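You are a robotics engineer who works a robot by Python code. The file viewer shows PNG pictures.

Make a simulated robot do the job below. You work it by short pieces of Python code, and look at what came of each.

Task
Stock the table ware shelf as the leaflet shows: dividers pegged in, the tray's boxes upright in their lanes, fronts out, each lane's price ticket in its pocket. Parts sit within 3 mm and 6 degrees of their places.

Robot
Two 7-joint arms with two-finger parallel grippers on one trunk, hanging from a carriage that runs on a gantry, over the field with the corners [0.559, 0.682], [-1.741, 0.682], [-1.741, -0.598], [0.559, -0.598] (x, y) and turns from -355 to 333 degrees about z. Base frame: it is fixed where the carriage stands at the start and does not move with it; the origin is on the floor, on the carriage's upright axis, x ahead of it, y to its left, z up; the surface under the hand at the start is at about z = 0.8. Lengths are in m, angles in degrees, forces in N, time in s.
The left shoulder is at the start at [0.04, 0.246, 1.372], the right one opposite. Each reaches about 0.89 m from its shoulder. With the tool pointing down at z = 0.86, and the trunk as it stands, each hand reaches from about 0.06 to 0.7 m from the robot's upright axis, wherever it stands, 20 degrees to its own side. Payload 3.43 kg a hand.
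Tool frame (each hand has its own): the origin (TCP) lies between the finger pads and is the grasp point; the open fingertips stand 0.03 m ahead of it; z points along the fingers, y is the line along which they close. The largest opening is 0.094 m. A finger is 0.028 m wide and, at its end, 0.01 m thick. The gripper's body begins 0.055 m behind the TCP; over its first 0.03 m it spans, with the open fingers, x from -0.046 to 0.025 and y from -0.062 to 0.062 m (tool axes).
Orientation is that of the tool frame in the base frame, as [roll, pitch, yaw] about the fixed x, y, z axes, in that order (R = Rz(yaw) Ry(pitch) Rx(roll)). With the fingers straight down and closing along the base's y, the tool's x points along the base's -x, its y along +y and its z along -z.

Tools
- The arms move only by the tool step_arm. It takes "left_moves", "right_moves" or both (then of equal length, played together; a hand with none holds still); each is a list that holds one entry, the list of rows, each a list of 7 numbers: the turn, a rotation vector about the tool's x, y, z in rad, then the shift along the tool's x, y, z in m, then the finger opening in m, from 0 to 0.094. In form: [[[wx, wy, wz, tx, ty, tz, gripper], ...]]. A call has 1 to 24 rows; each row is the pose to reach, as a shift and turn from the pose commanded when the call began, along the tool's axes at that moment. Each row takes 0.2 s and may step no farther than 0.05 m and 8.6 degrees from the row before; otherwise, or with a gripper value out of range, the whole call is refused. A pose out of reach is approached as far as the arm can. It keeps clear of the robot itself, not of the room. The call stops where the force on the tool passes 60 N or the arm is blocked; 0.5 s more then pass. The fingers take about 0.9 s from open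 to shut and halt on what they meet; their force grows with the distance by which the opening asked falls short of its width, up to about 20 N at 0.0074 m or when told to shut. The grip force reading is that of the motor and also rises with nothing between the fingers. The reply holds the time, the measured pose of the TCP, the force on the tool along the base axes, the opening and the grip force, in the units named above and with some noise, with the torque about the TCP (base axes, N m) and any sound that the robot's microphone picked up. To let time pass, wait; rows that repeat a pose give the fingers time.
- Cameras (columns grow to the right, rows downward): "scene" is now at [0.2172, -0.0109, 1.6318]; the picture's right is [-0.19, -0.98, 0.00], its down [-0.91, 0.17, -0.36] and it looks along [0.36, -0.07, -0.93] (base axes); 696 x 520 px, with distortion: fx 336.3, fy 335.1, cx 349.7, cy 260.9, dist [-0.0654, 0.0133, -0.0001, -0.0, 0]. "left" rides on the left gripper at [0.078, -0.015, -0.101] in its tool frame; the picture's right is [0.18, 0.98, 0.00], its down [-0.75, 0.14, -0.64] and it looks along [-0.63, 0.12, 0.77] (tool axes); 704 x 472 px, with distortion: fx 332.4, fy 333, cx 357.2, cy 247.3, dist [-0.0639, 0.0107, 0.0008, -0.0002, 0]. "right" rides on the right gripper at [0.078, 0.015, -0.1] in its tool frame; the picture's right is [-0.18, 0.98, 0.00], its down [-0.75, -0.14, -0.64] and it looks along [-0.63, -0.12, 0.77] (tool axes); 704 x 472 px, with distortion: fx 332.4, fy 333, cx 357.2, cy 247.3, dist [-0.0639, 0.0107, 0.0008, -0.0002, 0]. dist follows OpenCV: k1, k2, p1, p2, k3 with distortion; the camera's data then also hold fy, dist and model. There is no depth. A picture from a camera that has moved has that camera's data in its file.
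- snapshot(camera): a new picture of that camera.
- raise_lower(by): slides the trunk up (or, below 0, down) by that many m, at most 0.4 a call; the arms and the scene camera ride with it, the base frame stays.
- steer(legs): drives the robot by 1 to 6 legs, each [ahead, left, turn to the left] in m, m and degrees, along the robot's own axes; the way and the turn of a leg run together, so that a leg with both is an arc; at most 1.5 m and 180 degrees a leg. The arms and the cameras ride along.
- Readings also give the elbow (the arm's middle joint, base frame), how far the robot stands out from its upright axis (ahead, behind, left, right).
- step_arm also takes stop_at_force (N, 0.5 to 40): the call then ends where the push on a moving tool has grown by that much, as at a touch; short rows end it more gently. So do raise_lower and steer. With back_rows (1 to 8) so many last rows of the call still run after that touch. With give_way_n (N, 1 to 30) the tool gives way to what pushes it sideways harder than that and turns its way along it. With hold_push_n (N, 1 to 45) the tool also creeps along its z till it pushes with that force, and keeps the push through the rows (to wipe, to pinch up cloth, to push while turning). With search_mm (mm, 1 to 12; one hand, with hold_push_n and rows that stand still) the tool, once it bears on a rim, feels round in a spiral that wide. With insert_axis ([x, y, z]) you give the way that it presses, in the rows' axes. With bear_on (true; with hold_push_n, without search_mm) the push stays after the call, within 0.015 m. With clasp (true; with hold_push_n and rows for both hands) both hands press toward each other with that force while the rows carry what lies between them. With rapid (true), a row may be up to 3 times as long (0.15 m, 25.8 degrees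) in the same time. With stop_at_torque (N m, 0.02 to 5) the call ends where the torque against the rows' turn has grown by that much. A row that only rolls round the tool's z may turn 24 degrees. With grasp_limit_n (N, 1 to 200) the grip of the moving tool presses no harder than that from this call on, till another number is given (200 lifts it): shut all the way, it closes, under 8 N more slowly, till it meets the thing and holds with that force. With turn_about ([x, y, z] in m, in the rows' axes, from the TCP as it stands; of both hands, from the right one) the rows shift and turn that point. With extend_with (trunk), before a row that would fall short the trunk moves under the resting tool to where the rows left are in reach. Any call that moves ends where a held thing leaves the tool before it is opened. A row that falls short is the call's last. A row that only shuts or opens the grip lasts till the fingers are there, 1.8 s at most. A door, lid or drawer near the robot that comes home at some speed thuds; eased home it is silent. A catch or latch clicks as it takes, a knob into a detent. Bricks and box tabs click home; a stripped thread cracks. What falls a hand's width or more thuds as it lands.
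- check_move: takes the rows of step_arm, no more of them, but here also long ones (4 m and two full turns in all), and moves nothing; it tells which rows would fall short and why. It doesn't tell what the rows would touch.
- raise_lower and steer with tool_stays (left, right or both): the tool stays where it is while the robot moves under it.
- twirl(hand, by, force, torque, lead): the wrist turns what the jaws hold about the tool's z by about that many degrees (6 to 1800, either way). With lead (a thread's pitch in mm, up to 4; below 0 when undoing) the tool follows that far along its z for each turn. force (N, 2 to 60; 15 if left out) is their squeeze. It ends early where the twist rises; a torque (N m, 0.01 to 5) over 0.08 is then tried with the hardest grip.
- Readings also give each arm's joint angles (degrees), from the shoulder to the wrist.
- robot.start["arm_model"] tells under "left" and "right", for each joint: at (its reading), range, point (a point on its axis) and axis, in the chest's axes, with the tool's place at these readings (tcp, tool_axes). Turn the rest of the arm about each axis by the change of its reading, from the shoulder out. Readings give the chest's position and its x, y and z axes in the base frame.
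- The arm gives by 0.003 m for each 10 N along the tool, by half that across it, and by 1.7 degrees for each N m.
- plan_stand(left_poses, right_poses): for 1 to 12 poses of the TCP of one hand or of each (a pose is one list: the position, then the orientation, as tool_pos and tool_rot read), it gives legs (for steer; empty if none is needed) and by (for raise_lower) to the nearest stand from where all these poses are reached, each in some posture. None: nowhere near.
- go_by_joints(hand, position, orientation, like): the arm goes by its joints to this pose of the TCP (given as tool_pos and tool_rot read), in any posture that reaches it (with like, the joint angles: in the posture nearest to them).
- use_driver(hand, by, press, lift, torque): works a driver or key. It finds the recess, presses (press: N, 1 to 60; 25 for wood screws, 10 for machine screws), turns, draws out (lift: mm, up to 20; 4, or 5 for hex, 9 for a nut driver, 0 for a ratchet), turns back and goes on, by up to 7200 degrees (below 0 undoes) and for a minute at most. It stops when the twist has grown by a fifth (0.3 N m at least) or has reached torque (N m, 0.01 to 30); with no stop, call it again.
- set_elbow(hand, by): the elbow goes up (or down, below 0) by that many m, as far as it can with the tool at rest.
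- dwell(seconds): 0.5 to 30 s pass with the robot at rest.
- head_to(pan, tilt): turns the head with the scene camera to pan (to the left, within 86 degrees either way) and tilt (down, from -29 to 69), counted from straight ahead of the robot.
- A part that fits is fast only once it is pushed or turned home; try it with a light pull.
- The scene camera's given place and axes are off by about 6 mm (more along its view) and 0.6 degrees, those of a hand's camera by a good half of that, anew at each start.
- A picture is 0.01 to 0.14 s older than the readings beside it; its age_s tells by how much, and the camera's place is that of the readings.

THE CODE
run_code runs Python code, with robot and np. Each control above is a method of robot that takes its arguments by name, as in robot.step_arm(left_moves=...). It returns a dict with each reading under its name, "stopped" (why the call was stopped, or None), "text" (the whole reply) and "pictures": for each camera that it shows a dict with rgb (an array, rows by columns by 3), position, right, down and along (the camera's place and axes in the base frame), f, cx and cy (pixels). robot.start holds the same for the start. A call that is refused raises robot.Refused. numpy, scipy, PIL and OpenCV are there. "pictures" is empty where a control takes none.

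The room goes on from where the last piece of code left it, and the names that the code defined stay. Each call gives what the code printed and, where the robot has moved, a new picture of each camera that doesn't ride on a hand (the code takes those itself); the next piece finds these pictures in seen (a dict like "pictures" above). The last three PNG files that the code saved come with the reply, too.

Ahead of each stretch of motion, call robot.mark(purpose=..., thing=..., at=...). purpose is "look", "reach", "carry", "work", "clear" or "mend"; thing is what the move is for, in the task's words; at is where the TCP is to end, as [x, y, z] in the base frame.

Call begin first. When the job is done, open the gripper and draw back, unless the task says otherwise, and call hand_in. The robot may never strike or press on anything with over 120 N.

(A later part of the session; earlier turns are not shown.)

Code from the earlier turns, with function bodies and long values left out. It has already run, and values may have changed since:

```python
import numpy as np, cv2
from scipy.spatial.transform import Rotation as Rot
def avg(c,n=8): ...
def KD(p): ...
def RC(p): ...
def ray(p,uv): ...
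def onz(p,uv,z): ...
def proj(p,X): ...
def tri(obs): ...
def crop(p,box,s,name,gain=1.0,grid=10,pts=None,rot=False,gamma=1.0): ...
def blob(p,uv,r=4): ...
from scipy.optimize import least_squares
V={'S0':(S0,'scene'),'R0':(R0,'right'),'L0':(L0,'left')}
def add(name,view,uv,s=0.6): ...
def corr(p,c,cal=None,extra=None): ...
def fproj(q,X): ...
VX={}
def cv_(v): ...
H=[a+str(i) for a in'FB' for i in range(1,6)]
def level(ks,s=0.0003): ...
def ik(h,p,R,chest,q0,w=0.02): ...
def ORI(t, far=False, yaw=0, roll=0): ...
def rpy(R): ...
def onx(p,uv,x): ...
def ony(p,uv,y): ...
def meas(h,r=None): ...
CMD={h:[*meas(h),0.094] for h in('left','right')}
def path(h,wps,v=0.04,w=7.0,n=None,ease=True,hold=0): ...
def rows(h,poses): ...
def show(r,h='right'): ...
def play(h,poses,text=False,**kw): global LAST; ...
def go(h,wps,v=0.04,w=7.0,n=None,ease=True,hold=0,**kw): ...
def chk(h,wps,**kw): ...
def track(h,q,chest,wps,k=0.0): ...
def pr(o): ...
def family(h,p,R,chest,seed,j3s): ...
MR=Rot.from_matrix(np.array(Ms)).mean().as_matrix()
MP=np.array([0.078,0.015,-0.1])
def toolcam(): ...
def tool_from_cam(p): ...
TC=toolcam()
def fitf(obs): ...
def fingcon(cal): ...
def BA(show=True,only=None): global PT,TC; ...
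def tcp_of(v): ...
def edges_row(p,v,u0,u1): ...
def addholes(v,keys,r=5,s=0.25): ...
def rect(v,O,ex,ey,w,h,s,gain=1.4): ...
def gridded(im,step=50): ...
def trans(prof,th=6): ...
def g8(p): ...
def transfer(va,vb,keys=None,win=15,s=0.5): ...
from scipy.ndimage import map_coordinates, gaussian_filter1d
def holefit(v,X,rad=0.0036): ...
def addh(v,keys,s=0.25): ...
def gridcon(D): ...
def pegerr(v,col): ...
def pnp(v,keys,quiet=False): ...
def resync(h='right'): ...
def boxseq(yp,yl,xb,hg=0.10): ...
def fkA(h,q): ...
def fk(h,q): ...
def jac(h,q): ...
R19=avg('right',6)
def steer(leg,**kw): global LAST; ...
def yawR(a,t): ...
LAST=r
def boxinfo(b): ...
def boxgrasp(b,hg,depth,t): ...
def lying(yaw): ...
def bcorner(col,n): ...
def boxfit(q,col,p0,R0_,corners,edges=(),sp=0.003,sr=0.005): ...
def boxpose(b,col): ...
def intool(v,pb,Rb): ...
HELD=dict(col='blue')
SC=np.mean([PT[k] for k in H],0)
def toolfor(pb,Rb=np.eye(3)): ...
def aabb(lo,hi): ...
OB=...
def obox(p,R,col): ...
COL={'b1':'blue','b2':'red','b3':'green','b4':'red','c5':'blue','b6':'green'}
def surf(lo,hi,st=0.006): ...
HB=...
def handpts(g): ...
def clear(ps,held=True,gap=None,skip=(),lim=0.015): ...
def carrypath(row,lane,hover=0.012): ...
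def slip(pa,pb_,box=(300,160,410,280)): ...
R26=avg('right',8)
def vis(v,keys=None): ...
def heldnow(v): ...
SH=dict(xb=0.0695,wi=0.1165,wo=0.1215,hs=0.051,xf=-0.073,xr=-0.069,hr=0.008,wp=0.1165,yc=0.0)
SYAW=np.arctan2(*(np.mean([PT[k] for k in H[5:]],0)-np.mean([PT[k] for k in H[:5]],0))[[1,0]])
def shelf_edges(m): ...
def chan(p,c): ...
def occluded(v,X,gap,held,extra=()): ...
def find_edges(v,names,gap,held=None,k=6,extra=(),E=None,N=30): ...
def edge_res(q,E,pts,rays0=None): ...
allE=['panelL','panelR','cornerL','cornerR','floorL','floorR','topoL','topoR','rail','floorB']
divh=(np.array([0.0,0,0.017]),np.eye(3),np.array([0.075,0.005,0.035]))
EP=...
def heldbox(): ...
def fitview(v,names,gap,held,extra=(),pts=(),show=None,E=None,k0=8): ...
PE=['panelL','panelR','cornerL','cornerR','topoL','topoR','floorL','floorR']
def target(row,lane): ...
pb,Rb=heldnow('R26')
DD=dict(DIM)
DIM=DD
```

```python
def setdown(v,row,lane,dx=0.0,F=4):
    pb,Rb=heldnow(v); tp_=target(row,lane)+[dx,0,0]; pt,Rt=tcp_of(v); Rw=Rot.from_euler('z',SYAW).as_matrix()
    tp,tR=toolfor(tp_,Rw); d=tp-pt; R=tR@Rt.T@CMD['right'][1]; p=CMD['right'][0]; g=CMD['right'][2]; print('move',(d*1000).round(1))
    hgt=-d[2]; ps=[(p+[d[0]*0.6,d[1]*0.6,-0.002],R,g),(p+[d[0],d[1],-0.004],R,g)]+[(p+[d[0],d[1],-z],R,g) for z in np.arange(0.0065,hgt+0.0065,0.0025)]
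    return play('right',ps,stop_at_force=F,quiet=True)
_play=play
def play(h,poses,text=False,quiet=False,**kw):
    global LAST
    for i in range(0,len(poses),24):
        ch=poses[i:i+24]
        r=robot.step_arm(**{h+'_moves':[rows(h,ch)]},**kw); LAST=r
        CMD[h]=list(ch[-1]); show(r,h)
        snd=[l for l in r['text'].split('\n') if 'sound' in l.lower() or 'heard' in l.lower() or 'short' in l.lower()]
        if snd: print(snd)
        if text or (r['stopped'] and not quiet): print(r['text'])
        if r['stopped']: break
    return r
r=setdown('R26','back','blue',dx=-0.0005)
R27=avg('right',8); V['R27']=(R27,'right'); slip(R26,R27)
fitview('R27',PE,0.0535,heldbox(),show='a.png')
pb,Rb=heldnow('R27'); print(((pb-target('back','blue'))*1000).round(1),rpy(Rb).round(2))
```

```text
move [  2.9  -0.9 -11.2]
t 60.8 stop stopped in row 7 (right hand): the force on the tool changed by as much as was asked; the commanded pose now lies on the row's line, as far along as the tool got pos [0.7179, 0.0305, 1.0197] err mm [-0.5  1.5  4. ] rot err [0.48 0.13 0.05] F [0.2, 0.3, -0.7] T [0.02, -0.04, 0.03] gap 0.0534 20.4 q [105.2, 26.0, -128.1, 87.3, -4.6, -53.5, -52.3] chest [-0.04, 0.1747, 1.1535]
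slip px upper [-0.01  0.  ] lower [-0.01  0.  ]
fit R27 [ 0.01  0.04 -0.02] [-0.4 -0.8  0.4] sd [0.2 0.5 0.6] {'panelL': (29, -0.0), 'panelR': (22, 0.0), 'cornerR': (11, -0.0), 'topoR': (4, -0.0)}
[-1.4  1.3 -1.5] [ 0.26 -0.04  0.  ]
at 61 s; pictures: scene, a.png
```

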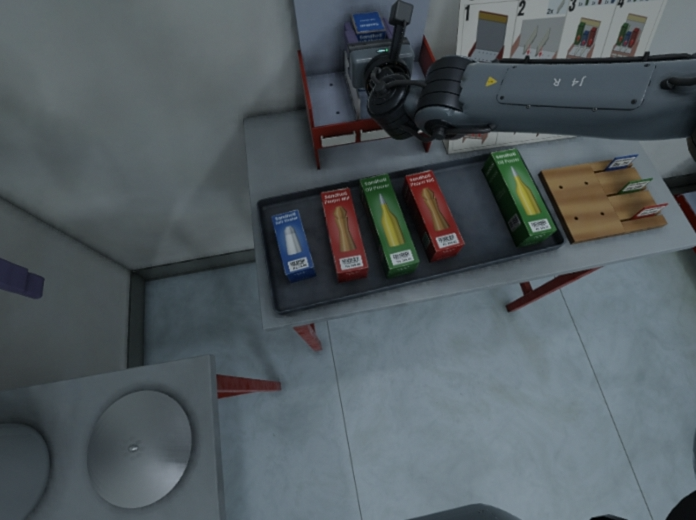

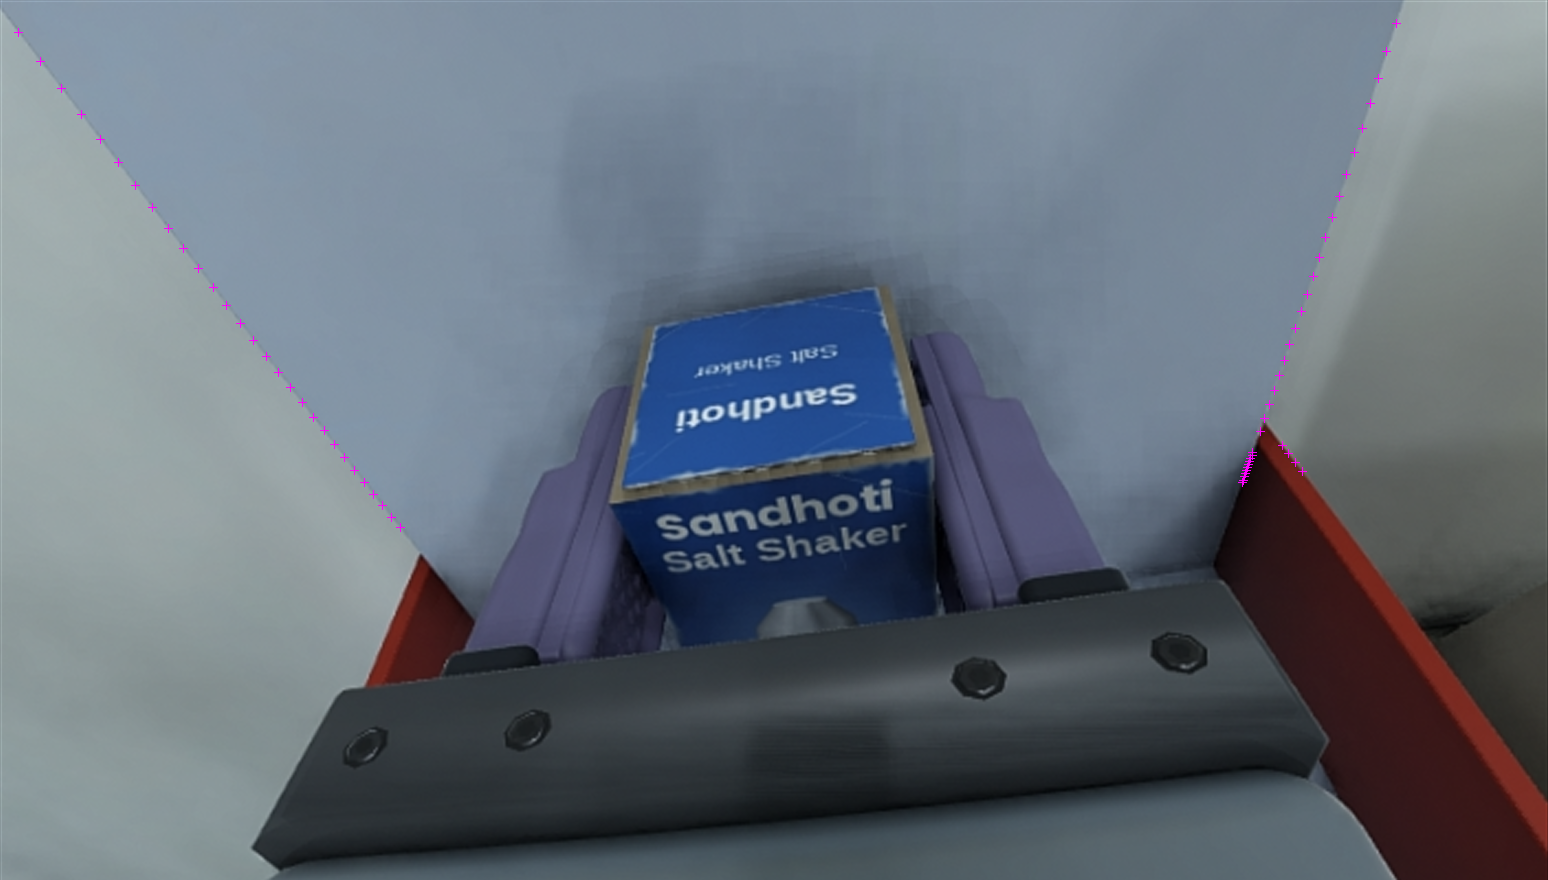

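```python
resync(); p,R,g=CMD['right']
play('right',[(p+[0.0008,-0.0012,0.0002],R,g)])
R28=avg('right',8); V['R28']=(R28,'right'); slip(R26,R28)
fitview('R28',PE,0.0535,heldbox())
pb,Rb=heldnow('R28'); print(((pb-target('back','blue'))*1000).round(1),rpy(Rb).round(2))
```

```text
t 61.8 stop None pos [0.7181, 0.0289, 1.0192] err mm [-0.6 -0.4 -0.7] rot err [ 0.46  0.23 -0.04] F [0.1, -0.4, -1.3] T [-0.03, 0.01, -0.02] gap 0.0534 19.8 q [105.3, 26.2, -128.0, 87.1, -4.6, -53.1, -52.4] chest [-0.0401, 0.1747, 1.1535]
slip px upper [-0.01  0.  ] lower [-0.01  0.  ]
fit R28 [ 0.02  0.04 -0.  ] [-0.6 -1.2 -0.5] sd [0.2 0.5 0.6] {'panelL': (28, -0.0), 'panelR': (22, -0.0), 'cornerR': (9, 0.0), 'topoR': (3, 0.0)}
[-0.2 -0.8 -0.6] [ 0.26  0.07 -0.05]
at 62 s; pictures: scene
```

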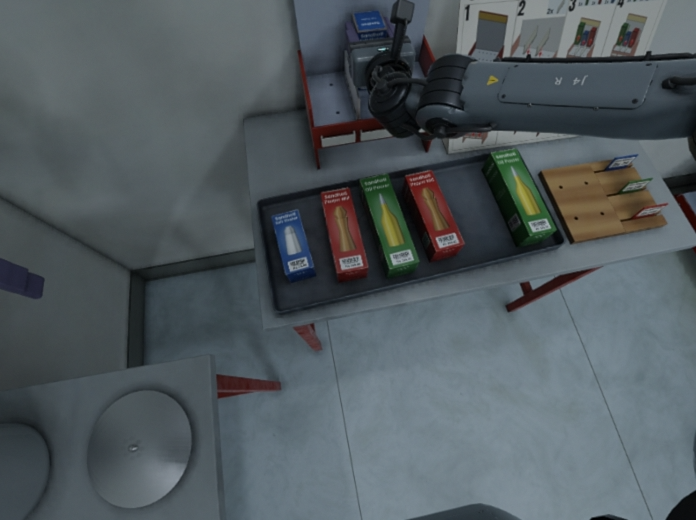

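```python
HB['cam']=MP+surf([-0.021,-0.019,-0.022],[0.021,0.019,0.002])@MR.T
def release(name,gap,back=0.075):
    global HELD
    p,R,g=CMD['right']; tgt=p+[-back,0,0.008]
    robot.mark(purpose='clear',thing=name,at=tgt.tolist())
    CMD['right'][2]=gap
    play('right',[(p,R,gap)]+path('right',[(tgt,R,gap)],v=0.03))
PLACED={}
PLACED['blue_back']=heldnow('R28'); OB['blue_back']=obox(*PLACED['blue_back'],'blue'); HELD={}
release('blue box (salt shaker), back row',0.068)
R29=avg('right',8); V['R29']=(R29,'right')
fitview('R29',PE,0.068,None,show='a.png')
crop(R29,(270,60,430,300),6,'b.png',1.5,pts=fproj(cv_('R29'),np.array([target('back','blue')+bcorner('blue',n) for n in('fTL','fTR','bTL','bTR','fBL','fBR')])))
```

```text
t 63.9 stop None pos [0.6428, 0.0286, 1.0293] err mm [-0.9 -0.7  1.4] rot err [ 0.08 -0.06  0.18] F [0.3, -0.6, 0.3] T [-0.03, -0.05, -0.02] gap 0.0684 0.1 q [109.3, 33.0, -128.1, 104.8, -6.0, -63.5, -53.5] chest [-0.04, 0.1747, 1.1535]
fit R29 [-0.02  0.01  0.02] [-2.1 -0.4  0.4] sd [0.3 0.5 0.6] {'panelL': (27, 0.2), 'panelR': (22, 0.0), 'topoR': (19, -0.0)}
at 64 s; pictures: scene, a.png, b.png
```

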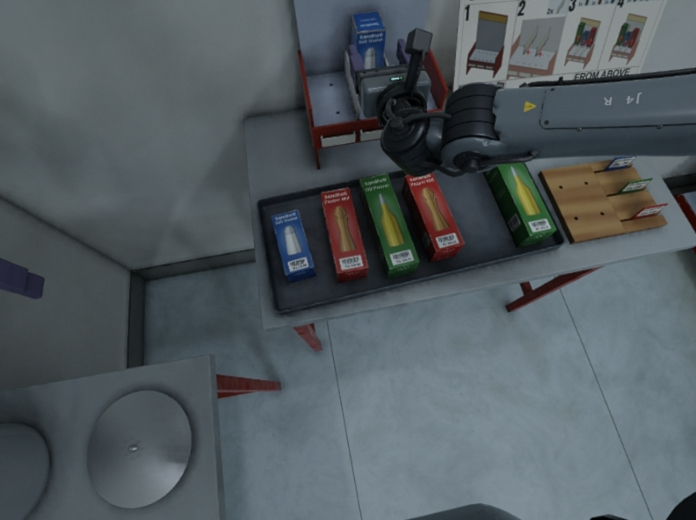

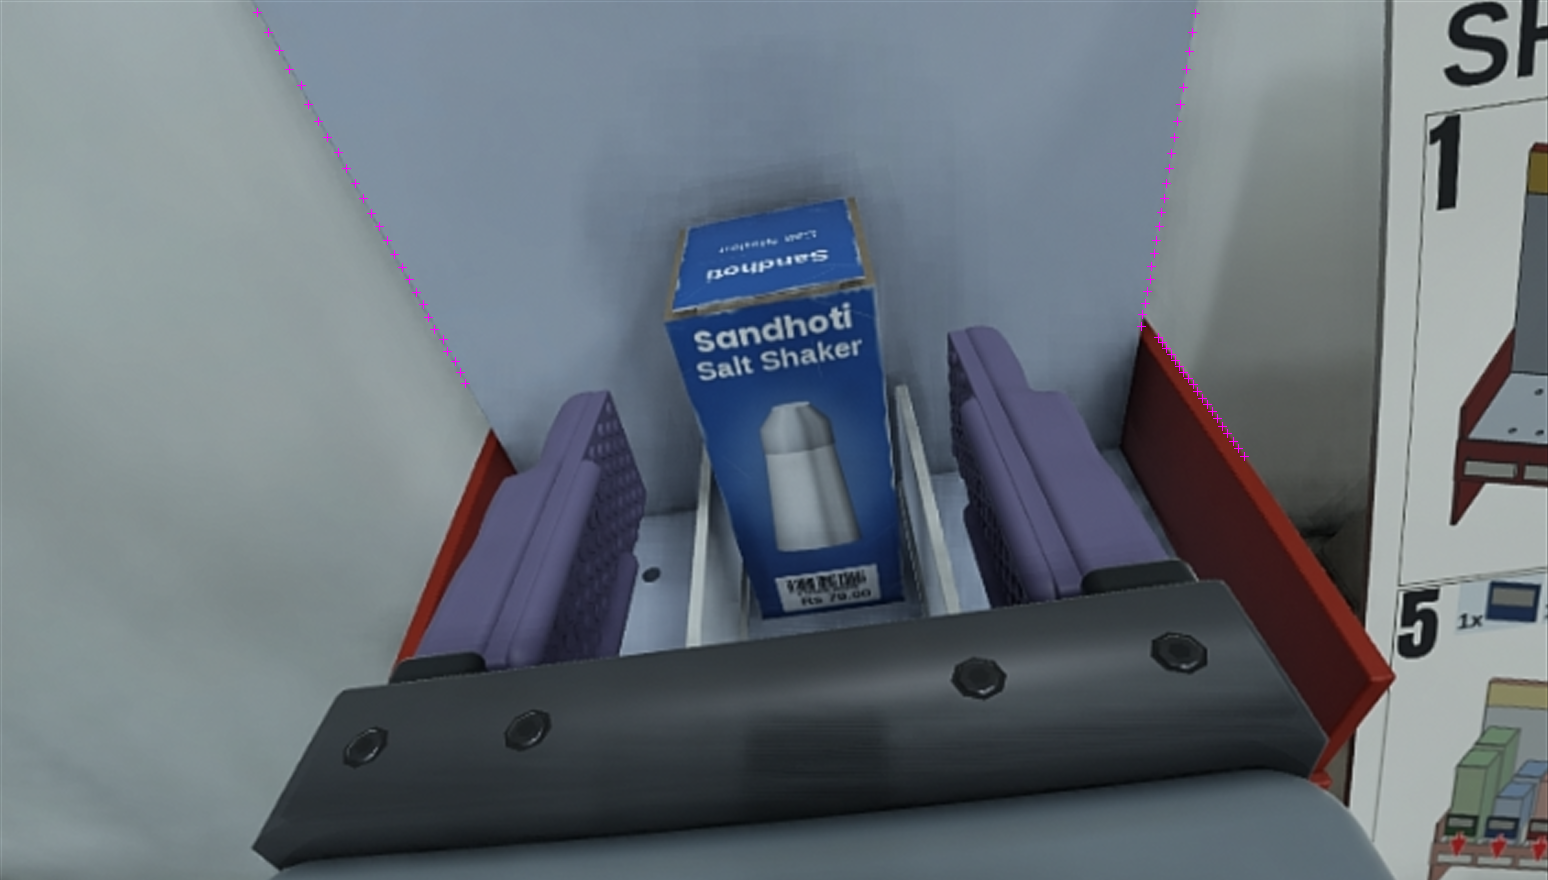

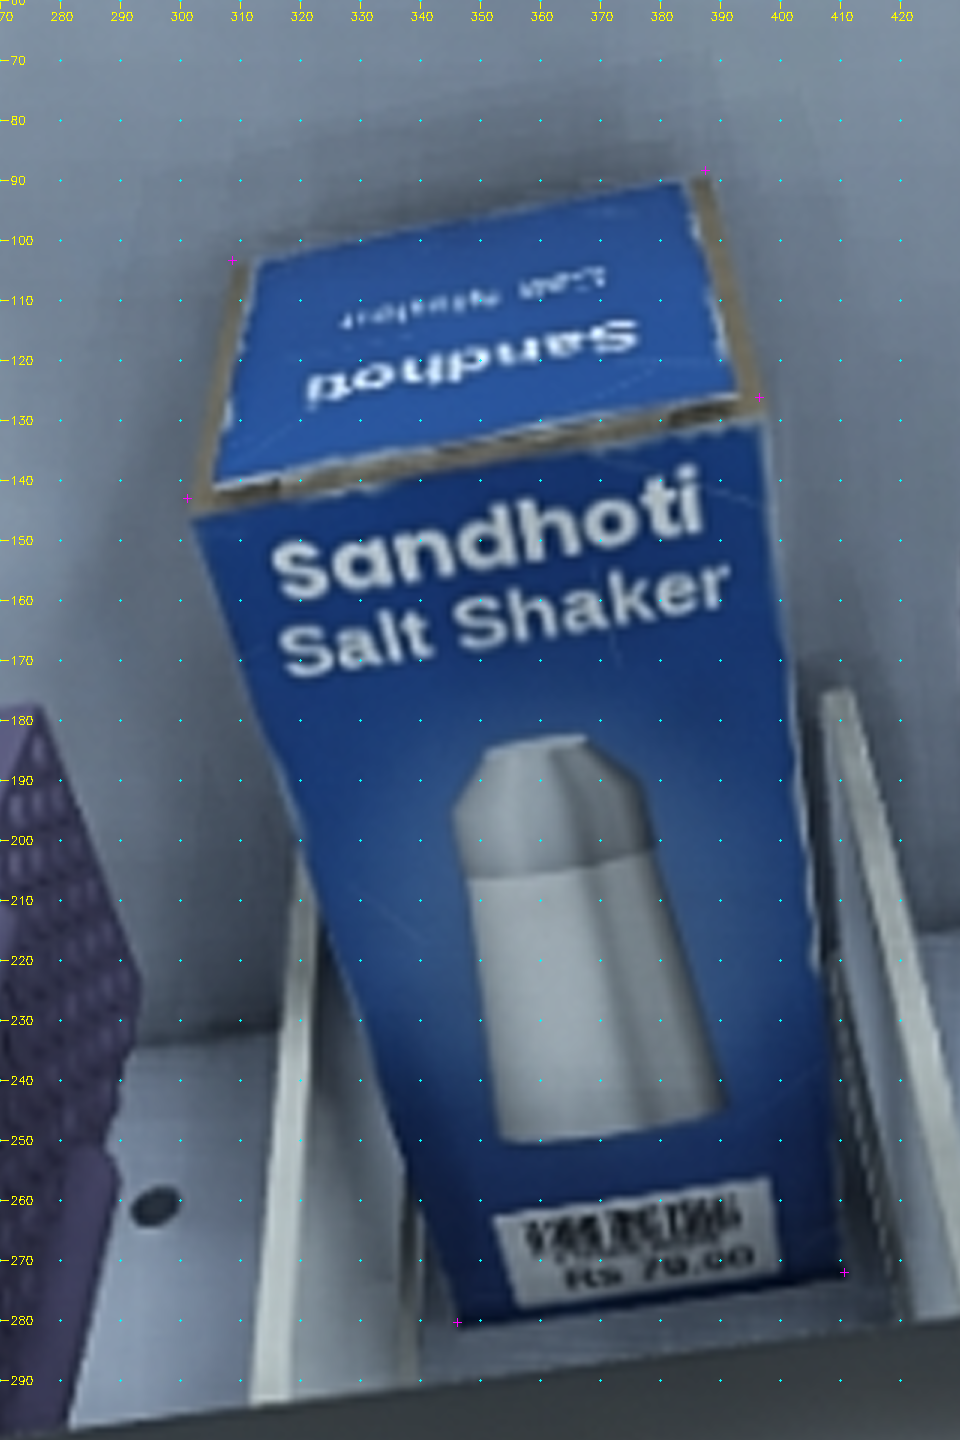

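```python
b=holefit('R29',PT['B1'])[0]; fitview('R29',PE,0.068,None,pts=[(PT['B1'],b,0.3)])
ft=onz(cv_('R29'),[(346.8,281.2),(411,272.7)],SC[2]); print('front foot',ft.round(4),'centre err',((ft.mean(0)+[0.025,0,0]-target('back','blue'))*1000).round(1))
print(onx(cv_('R29'),[(301.7,146.3),(397.5,129.5)],ft[:,0].mean()).round(4), onz(cv_('R29'),[(309.3,104),(388.3,89)],SC[2]+0.117).round(4))
def reachpath(b,hg,depth,t,gap,hover=0.062):
    g,Rg=boxgrasp(b,hg,depth,t); p,R,g0=CMD['right']; rv=Rot.from_matrix(R.T@Rg).as_rotvec(); Rs=lambda s:R@Rot.from_rotvec(rv*s).as_matrix()
    wp=[((0.565,p[1]*0.75+g[1]*0.25,p[2]-0.002),Rs(0.3),gap),((g[0]+0.002,p[1]*0.2+g[1]*0.8,0.975),Rs(0.8),gap),(g+[-0.004,0,hover],Rg,gap)]
    return path('right',wp,v=0.04,w=7.8,hold=1),g,Rg
resync(); ps,g,Rg=reachpath('b4',0.137,0.019,0,0.068); print(len(ps),g)
clear(ps+path('right',[(g,Rg,0.068)],n=2)[-1:],held=False)
print(robot.check_move(right_moves=[rows('right',ps+[(g,Rg,0.068)])])['text'])
```

```text
fit R29 [0.04 0.01 0.01] [-2.1 -0.4  0.2] sd [0.3 0.5 0.5] {'panelL': (27, 0.3), 'panelR': (22, -0.0), 'topoR': (19, 0.0)}
front foot [[0.704  0.0544 0.9193]
 [0.7041 0.0049 0.9193]] centre err [-0.6 -0.3  0. ]
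[[0.7041 0.0551 1.0363]
 [0.7041 0.0047 1.0362]] [[0.7574 0.0553 1.0363]
 [0.7576 0.0044 1.0363]]
14 [ 0.51115839 -0.03776782  0.84018163]
clearances: {'fing-b4': (np.float64(4.5), 15), 'fing-table': (np.float64(6.2), 15), 'fing-b3': (np.float64(8.7), 15), 'cam-rail': (np.float64(11.5), 15)}
every row is in reach
at 64 s; pictures: scene
```

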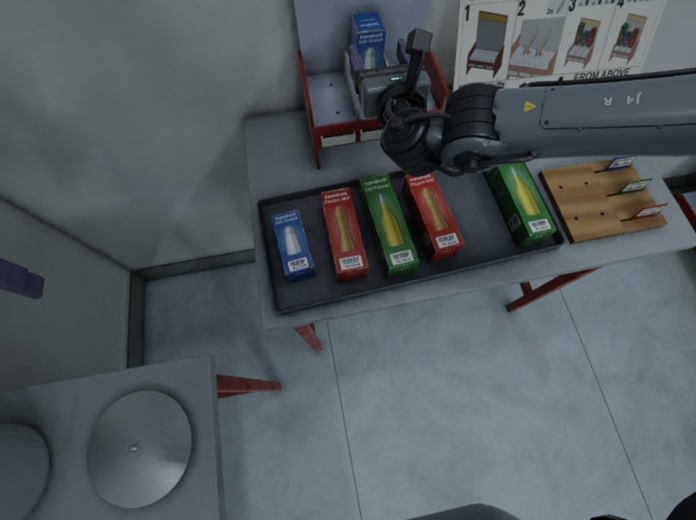

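```python
robot.mark(purpose='reach',thing='red box (pepper mill), back row',at=g.tolist())
play('right',ps)
R30=avg('right',6); V['R30']=(R30,'right'); print(tcp_of('R30')[0])
bk=[k for k in PT if k[:2] in('b1','b2','b3','b4','b6','bh')]
crop(R30,(0,0,704,330),2.3,'a.png',1.5,grid=20,pts=vis('R30',bk))
```

```text
t 66.9 stop None pos [0.5084, -0.0372, 0.8998] err mm [ 1.2  0.6 -2.4] rot err [ 0.3   0.02 -0.02] F [-0.6, 1.1, -0.7] T [0.01, -0.01, 0.0] gap 0.0684 0.2 q [109.3, 30.1, -119.4, 88.4, -70.8, 17.3, -37.9] chest [-0.039, 0.1757, 1.155]
[ 0.50915107 -0.03619099  0.89869835]
at 67 s; pictures: scene, a.png
```

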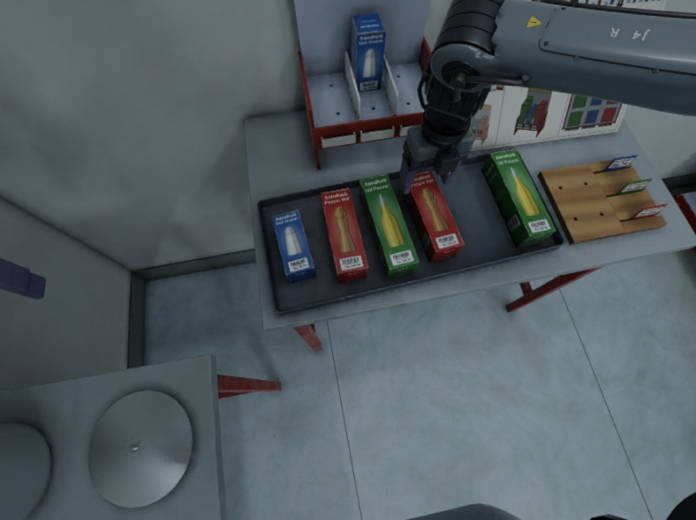

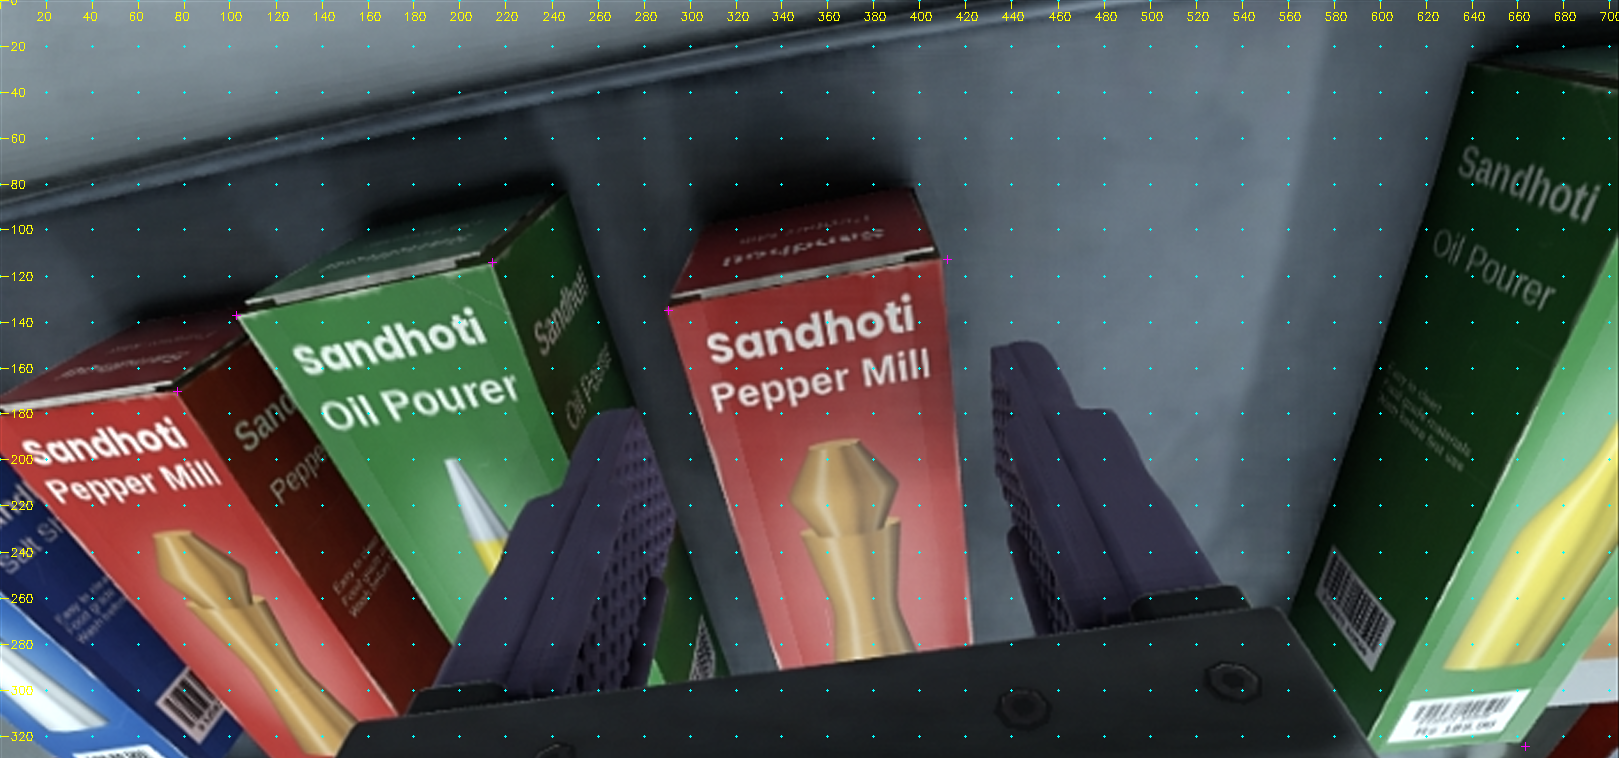

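```python
def descend(v,b,hg,depth,t,gap,TL,TR,eL,eR,lat=0.0,tag=None):
    col=COL[b]; pt,Rt=tcp_of(v); p0,R0_=boxpose(b,col)
    pb,Rb=boxfit(cv_(v),col,p0,R0_,{'fTL':TL,'fTR':TR},[('fTL','fBL',eL),('fTR','fBR',eR)],sp=0.002,sr=0.004)
    yaw=np.degrees(np.arctan2(Rb[1,2],Rb[0,2])); top=pb+Rb@(bcorner(col,'fTL')*[1,0,1]); u=lying(yaw)[:,2]
    g=top+u*(hg-DIM[col][2])-[0,0,depth]+lying(yaw)[:,1]*lat; Rg=ORI(t,1,yaw=yaw); d=g-pt; print('yaw',round(yaw,2),'move',(d*1000).round(1))
    p,R,_=CMD['right']; Rn=Rg@Rt.T@R
    return path('right',[(p+[d[0]*0.7,d[1],-0.012],Rn,gap),(p+d,Rn,gap)],v=0.02,hold=1)
ps=descend('R30','b4',0.137,0.019,0,0.068,(290.5,133.5),(409.5,113.3),(339,290),(423.5,280))
play('right',ps)
R31=avg('right',6); V['R31']=(R31,'right'); print(tcp_of('R31')[0])
crop(R31,(180,90,540,310),4.4,'a.png',1.8)
```

```text
boxfit [-0.05 -0.03  0.06] [-0.9  0.5 -3.4] res [-0.2  0.6  0.6 -0.6 -0.4 -0.3]
yaw 4.68 move [  1.1  -1.1 -62. ]
t 68.6 stop None pos [0.5076, -0.037, 0.8389] err mm [-0.7  1.8 -1.3] rot err [ 0.02 -0.11  0.21] F [0.2, 0.2, 0.3] T [-0.02, -0.01, 0.01] gap 0.0684 0.0 q [103.0, 29.2, -120.7, 86.6, -66.6, 12.6, -37.9] chest [-0.039, 0.1756, 1.155]
[ 0.50653387 -0.03745287  0.83957332]
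at 69 s; pictures: scene, a.png
```

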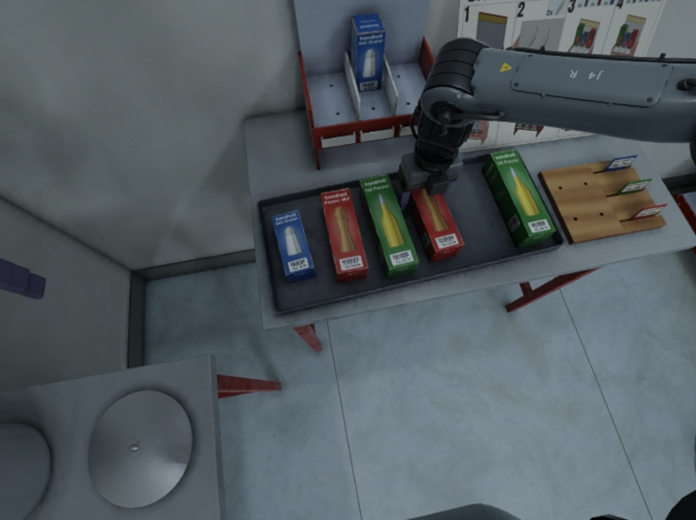

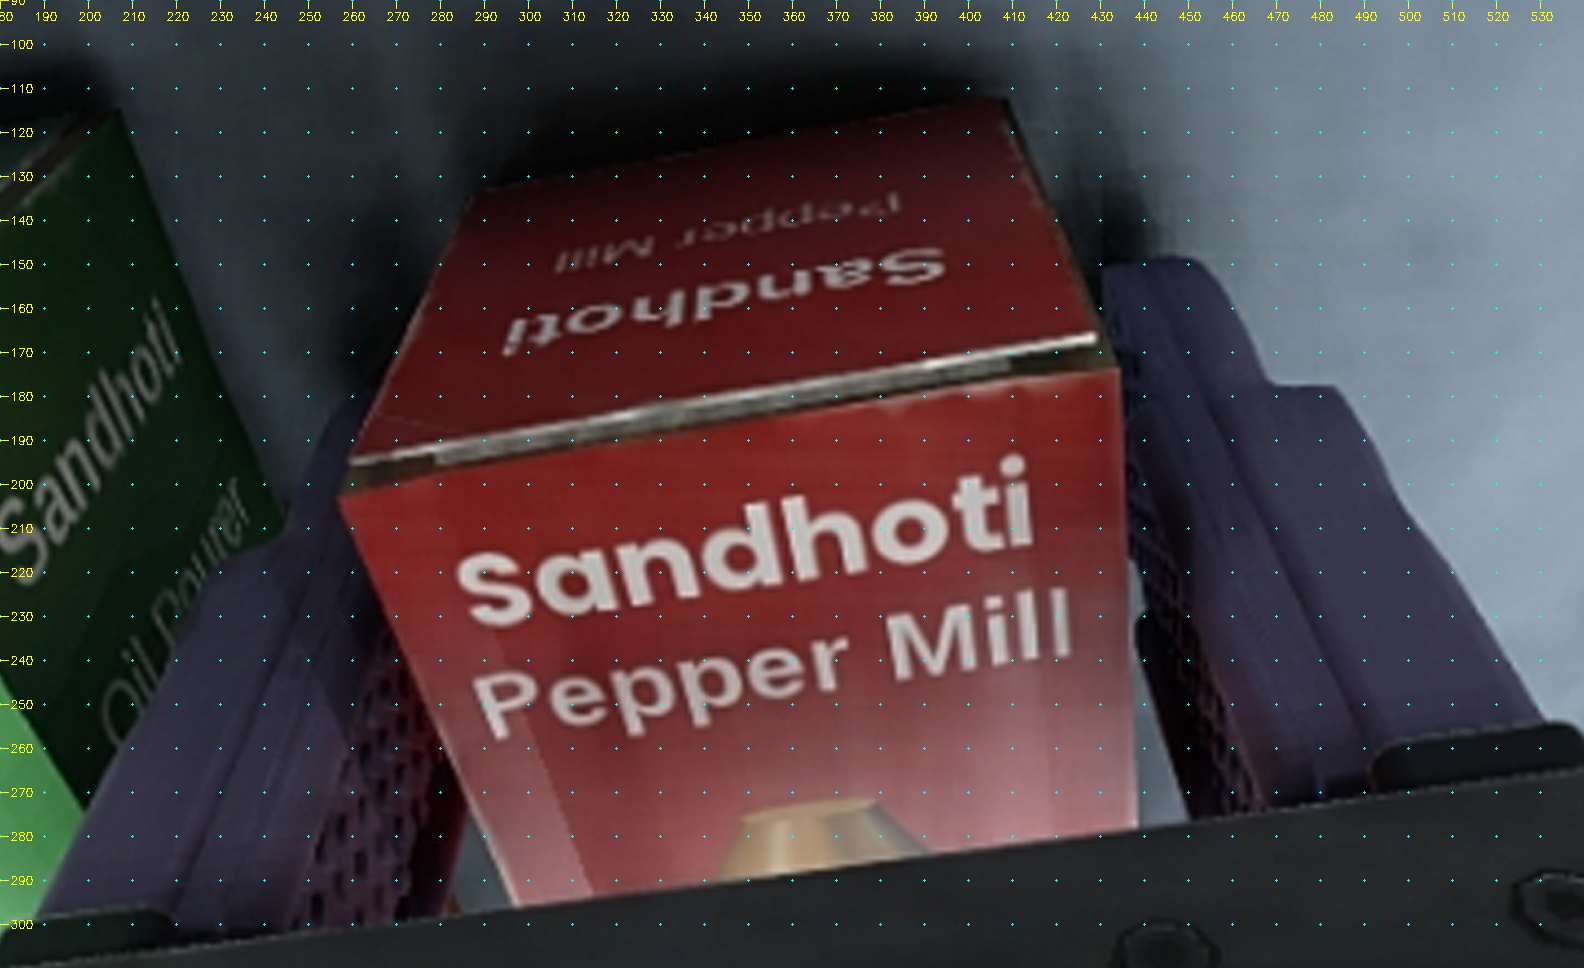

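```python
p,R,_=CMD['right']
play('right',[(p,R,0.035)])
R32=avg('right',6); V['R32']=(R32,'right'); print(tcp_of('R32')[0]); slip(R31,R32)
crop(R32,(240,100,450,310),6,'a.png',1.9)
```

```text
t 69.4 stop None pos [0.5076, -0.0371, 0.8389] err mm [-0.7  1.7 -1.3] rot err [ 0.02 -0.11  0.21] F [0.0, 0.2, -0.5] T [0.03, -0.01, -0.03] gap 0.0591 20.1 q [103.0, 29.2, -120.7, 86.5, -66.5, 12.6, -37.9] chest [-0.039, 0.1755, 1.155]
[ 0.50661599 -0.03748888  0.83959274]
slip px upper [-2.85  0.95] lower [-2.7   0.78]
at 69 s; pictures: scene, a.png
```

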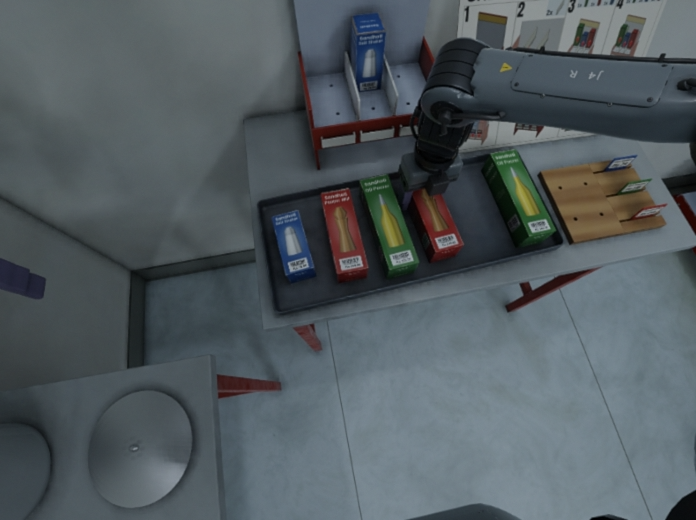

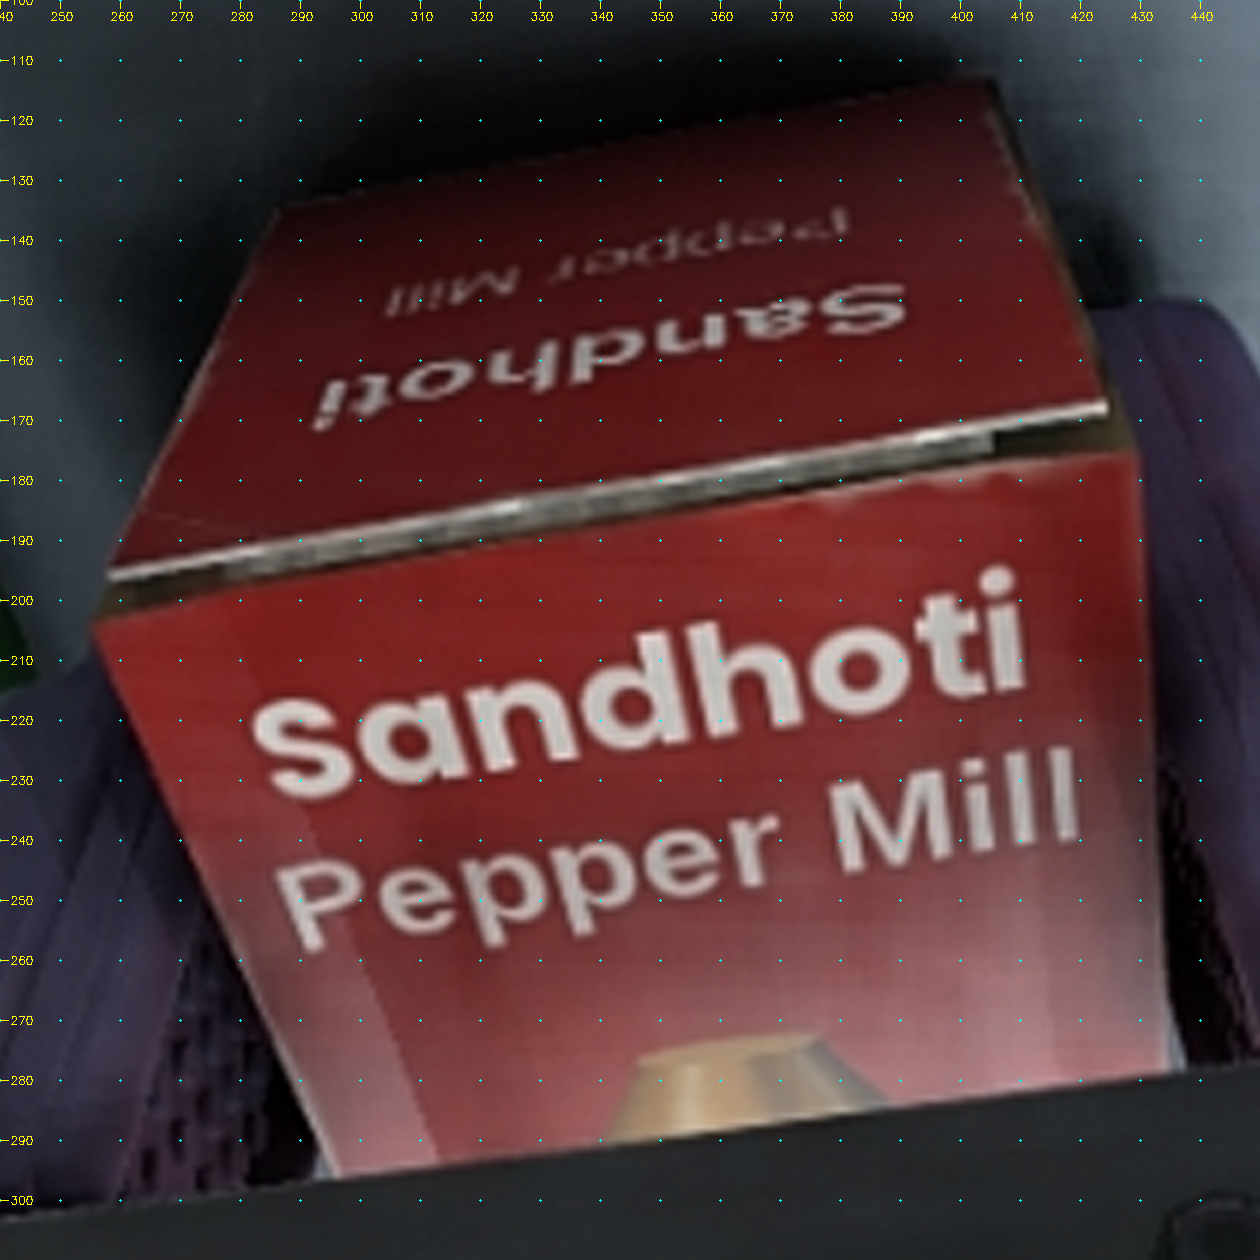

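```python
DIM['red']=(0.055,0.0553,0.1635)
def sethold(v,b,TL,TR,eL,eR):
    global HELD
    col=COL[b]; pb,Rb=boxfit(TC,col,*intool(v,*boxpose(b,col)),{'fTL':TL,'fTR':TR},[('fTL','fBL',eL),('fTR','fBR',eR)],sp=0.004,sr=0.002)
    top=pb+Rb@(bcorner(col,'fTL')*[1,0,1]); top[1]=0
    a=np.arctan2(Rb[2,2],Rb[0,2]); bz=np.array([np.cos(a),0,np.sin(a)]); by=np.array([0,-1.,0]); R=np.c_[np.cross(by,bz),by,bz]
    HELD=dict(col=col,R=R,p=top-R@(bcorner(col,'fTL')*[1,0,1])); OB.pop(b,None); print('held',HELD['p'].round(4),'pitch',np.degrees(a).round(2))
sethold('R31','b4',(256.7,203.3),(434.3,173.7),(297,296),(438.5,277.5))
def carrypath(row,lane,hover=0.012,lift=0.075):
    p,R,g=CMD['right']; tp,tR=toolfor(target(row,lane),Rot.from_euler('z',SYAW).as_matrix()); Rs=lambda s:R@Rot.from_rotvec(Rot.from_matrix(R.T@tR).as_rotvec()*s).as_matrix()
    wp=[(p+[-0.003,0,lift],R,g),((0.505,p[1]*0.55+tp[1]*0.45,tp[2]+0.005),Rs(0.45),g),((0.565,tp[1],tp[2]+0.068),Rs(0.92),g),(tp+[-0.02,0,0.06],tR,g),(tp+[-0.002,0,hover],tR,g)]
    return path('right',wp,v=0.04,w=7.8),tp,tR
resync(); ps,tp,tR=carrypath('back','red'); print(len(ps),tp)
clear(ps,gap=0.059)
txt=robot.check_move(right_moves=[rows('right',ps[:24])])['text']; print(txt)
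```

```text
boxfit [ 0.01 -0.   -0.02] [-2.4 -0.1  1.9] res [-0.1 -0.1  0.3  0.1  0.  -0.3]
held [-0.1348  0.      0.0099] pitch -0.02
23 [ 0.71983284 -0.04580109  1.05409724]
clearances: {'held-table': (np.float64(5.9), 1), 'held-back': (np.float64(9.4), 23), 'held-floor': (np.float64(12.0), 23), 'held-d2': (np.float64(12.1), 22), 'fing-b3': (np.float64(12.3), 1), 'held-sideR': (np.float64(12.5), 21), 'fing-table': (np.float64(13.2), 1)}
every row is in reach
at 69 s; pictures: scene
```

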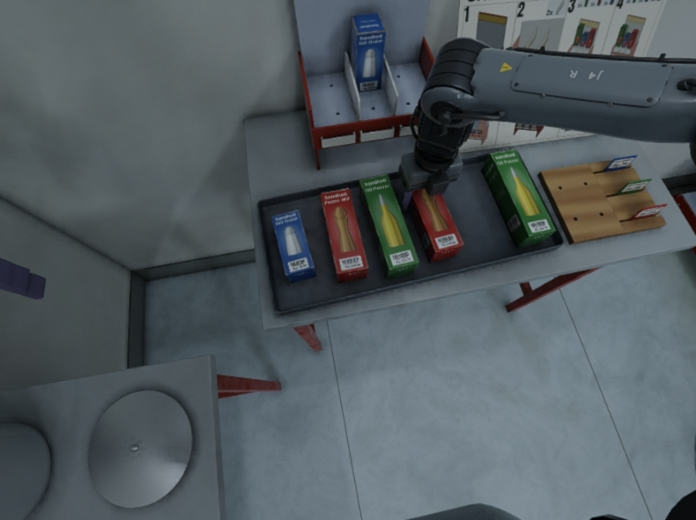

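```python
robot.mark(purpose='carry',thing='red box (pepper mill), back row',at=tp.tolist())
play('right',ps[:3])
R33=avg('right',3); c,f=slip(R32,R33,(290,140,410,280))
if np.abs(np.median(f,0)).max()<1.0:
    play('right',ps[3:])
    R34=avg('right',8); V['R34']=(R34,'right'); slip(R33,R34,(290,140,410,280))
    fitview('R34',PE,0.059,heldbox(),show='a.png')
    pb,Rb=heldnow('R34'); print(((pb-target('back','red'))*1000).round(1),rpy(Rb).round(2))
else: crop(R33,(240,100,450,310),6,'a.png',1.9)
```

```text
t 70.5 stop None pos [0.5044, -0.039, 0.9178] err mm [-0.2 -1.9 -0.2] rot err [ 0.02 -0.16  0.21] F [-0.5, -0.4, -2.2] T [0.02, -0.09, 0.02] gap 0.0591 20.0 q [111.8, 30.6, -118.9, 89.8, -72.7, 18.5, -37.5] chest [-0.0397, 0.1745, 1.1532]
slip px upper [-0.05 -0.02] lower [-0.05 -0.  ]
t 75.0 stop None pos [0.7185, -0.0469, 1.0656] err mm [ 0.7 -1.1 -0.5] rot err [-0.05  0.17  0.08] F [-0.8, -0.4, -1.1] T [0.01, 0.02, -0.03] gap 0.0591 19.9 q [103.5, 39.1, -125.0, 90.4, 13.9, -49.2, -73.9] chest [-0.0396, 0.1744, 1.1536]
slip px upper [0.01 0.04] lower [ 0.05 -0.05]
fit R34 [-0.    0.01 -0.01] [-0.6 -0.5  0. ] sd [0.4 0.4 1.6] {'panelL': (18, 0.0), 'panelR': (11, -0.0)}
[-2.3 -1.9 11.9] [-0.03  0.16  0.08]
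at 75 s; pictures: scene, a.png
```

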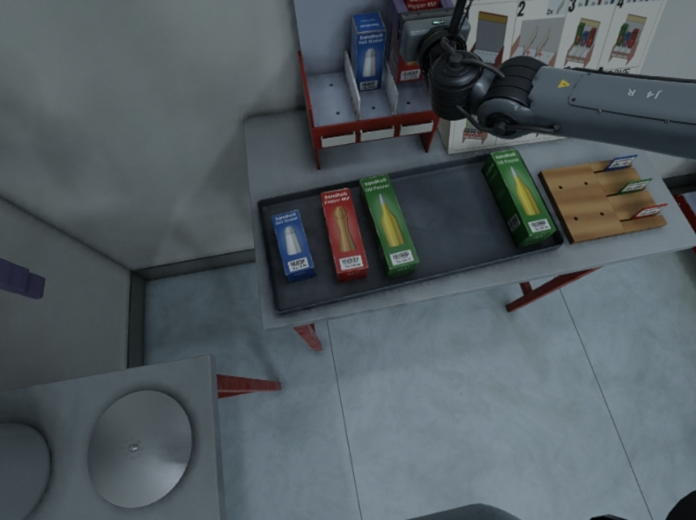

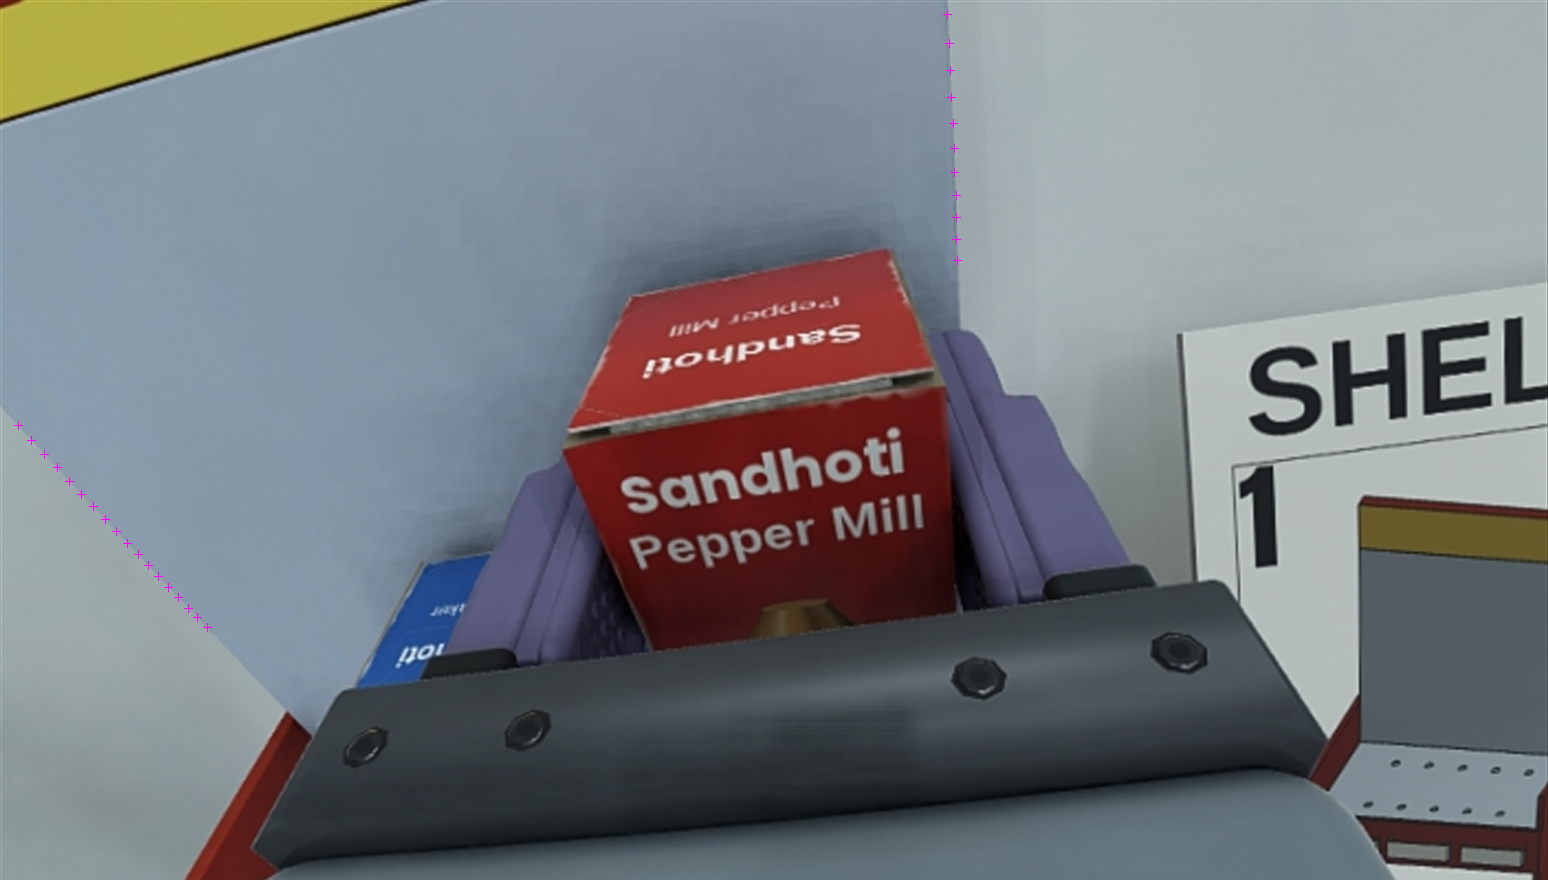

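```python
def setdown(v,row,lane,dx=0.0,F=4):
    tp_=target(row,lane)+[dx,0,0]; pb,Rb=heldnow(v); pt,Rt=tcp_of(v); Rw=Rot.from_euler('z',SYAW).as_matrix()
    p,R,g=CMD['right']; tilt=np.degrees(Rot.from_matrix(Rw@Rb.T).magnitude())
    if tilt>0.5: tp,tR=toolfor(tp_,Rw); d=tp-pt; R=tR@Rt.T@R
    else: d=tp_-pb
    print('move',(d*1000).round(1),'tilt %.2f'%tilt)
    hgt=-d[2]; ps=[(p+[d[0]*0.6,d[1]*0.6,-0.002],R,g),(p+[d[0],d[1],-0.004],R,g)]+[(p+[d[0],d[1],-z],R,g) for z in np.arange(0.0065,hgt+0.0075,0.0025)]
    return play('right',ps,stop_at_force=F,quiet=True)
r=setdown('R34','back','red')
R35=avg('right',8); V['R35']=(R35,'right'); slip(R34,R35,(290,140,410,280))
fitview('R35',PE,0.059,heldbox())
pb,Rb=heldnow('R35'); print(((pb-target('back','red'))*1000).round(1),rpy(Rb).round(2))
```

```text
move [  2.3   1.9 -11.9] tilt 0.24
t 77.1 stop stopped in row 8 (right hand): the force on the tool changed by as much as was asked; the commanded pose now lies on the row's line, as far along as the tool got pos [0.7205, -0.0455, 1.0525] err mm [ 0.3 -1.6  5.4] rot err [-0.   -0.02 -0.02] F [-0.7, -0.4, -0.4] T [-0.02, -0.06, -0.01] gap 0.0591 20.2 q [102.1, 38.0, -125.8, 89.2, 16.2, -49.6, -74.5] chest [-0.0395, 0.1743, 1.1536]
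slip px upper [ 0.01 -0.01] lower [ 0.01 -0.01]
fit R35 [-0.01  0.   -0.01] [-0.6 -0.3  0. ] sd [0.4 0.4 1.6] {'panelL': (17, 0.0), 'panelR': (11, -0.0)}
[ 0.2  0.2 -1.1] [-0.02 -0.05 -0.  ]
at 77 s; pictures: scene
```

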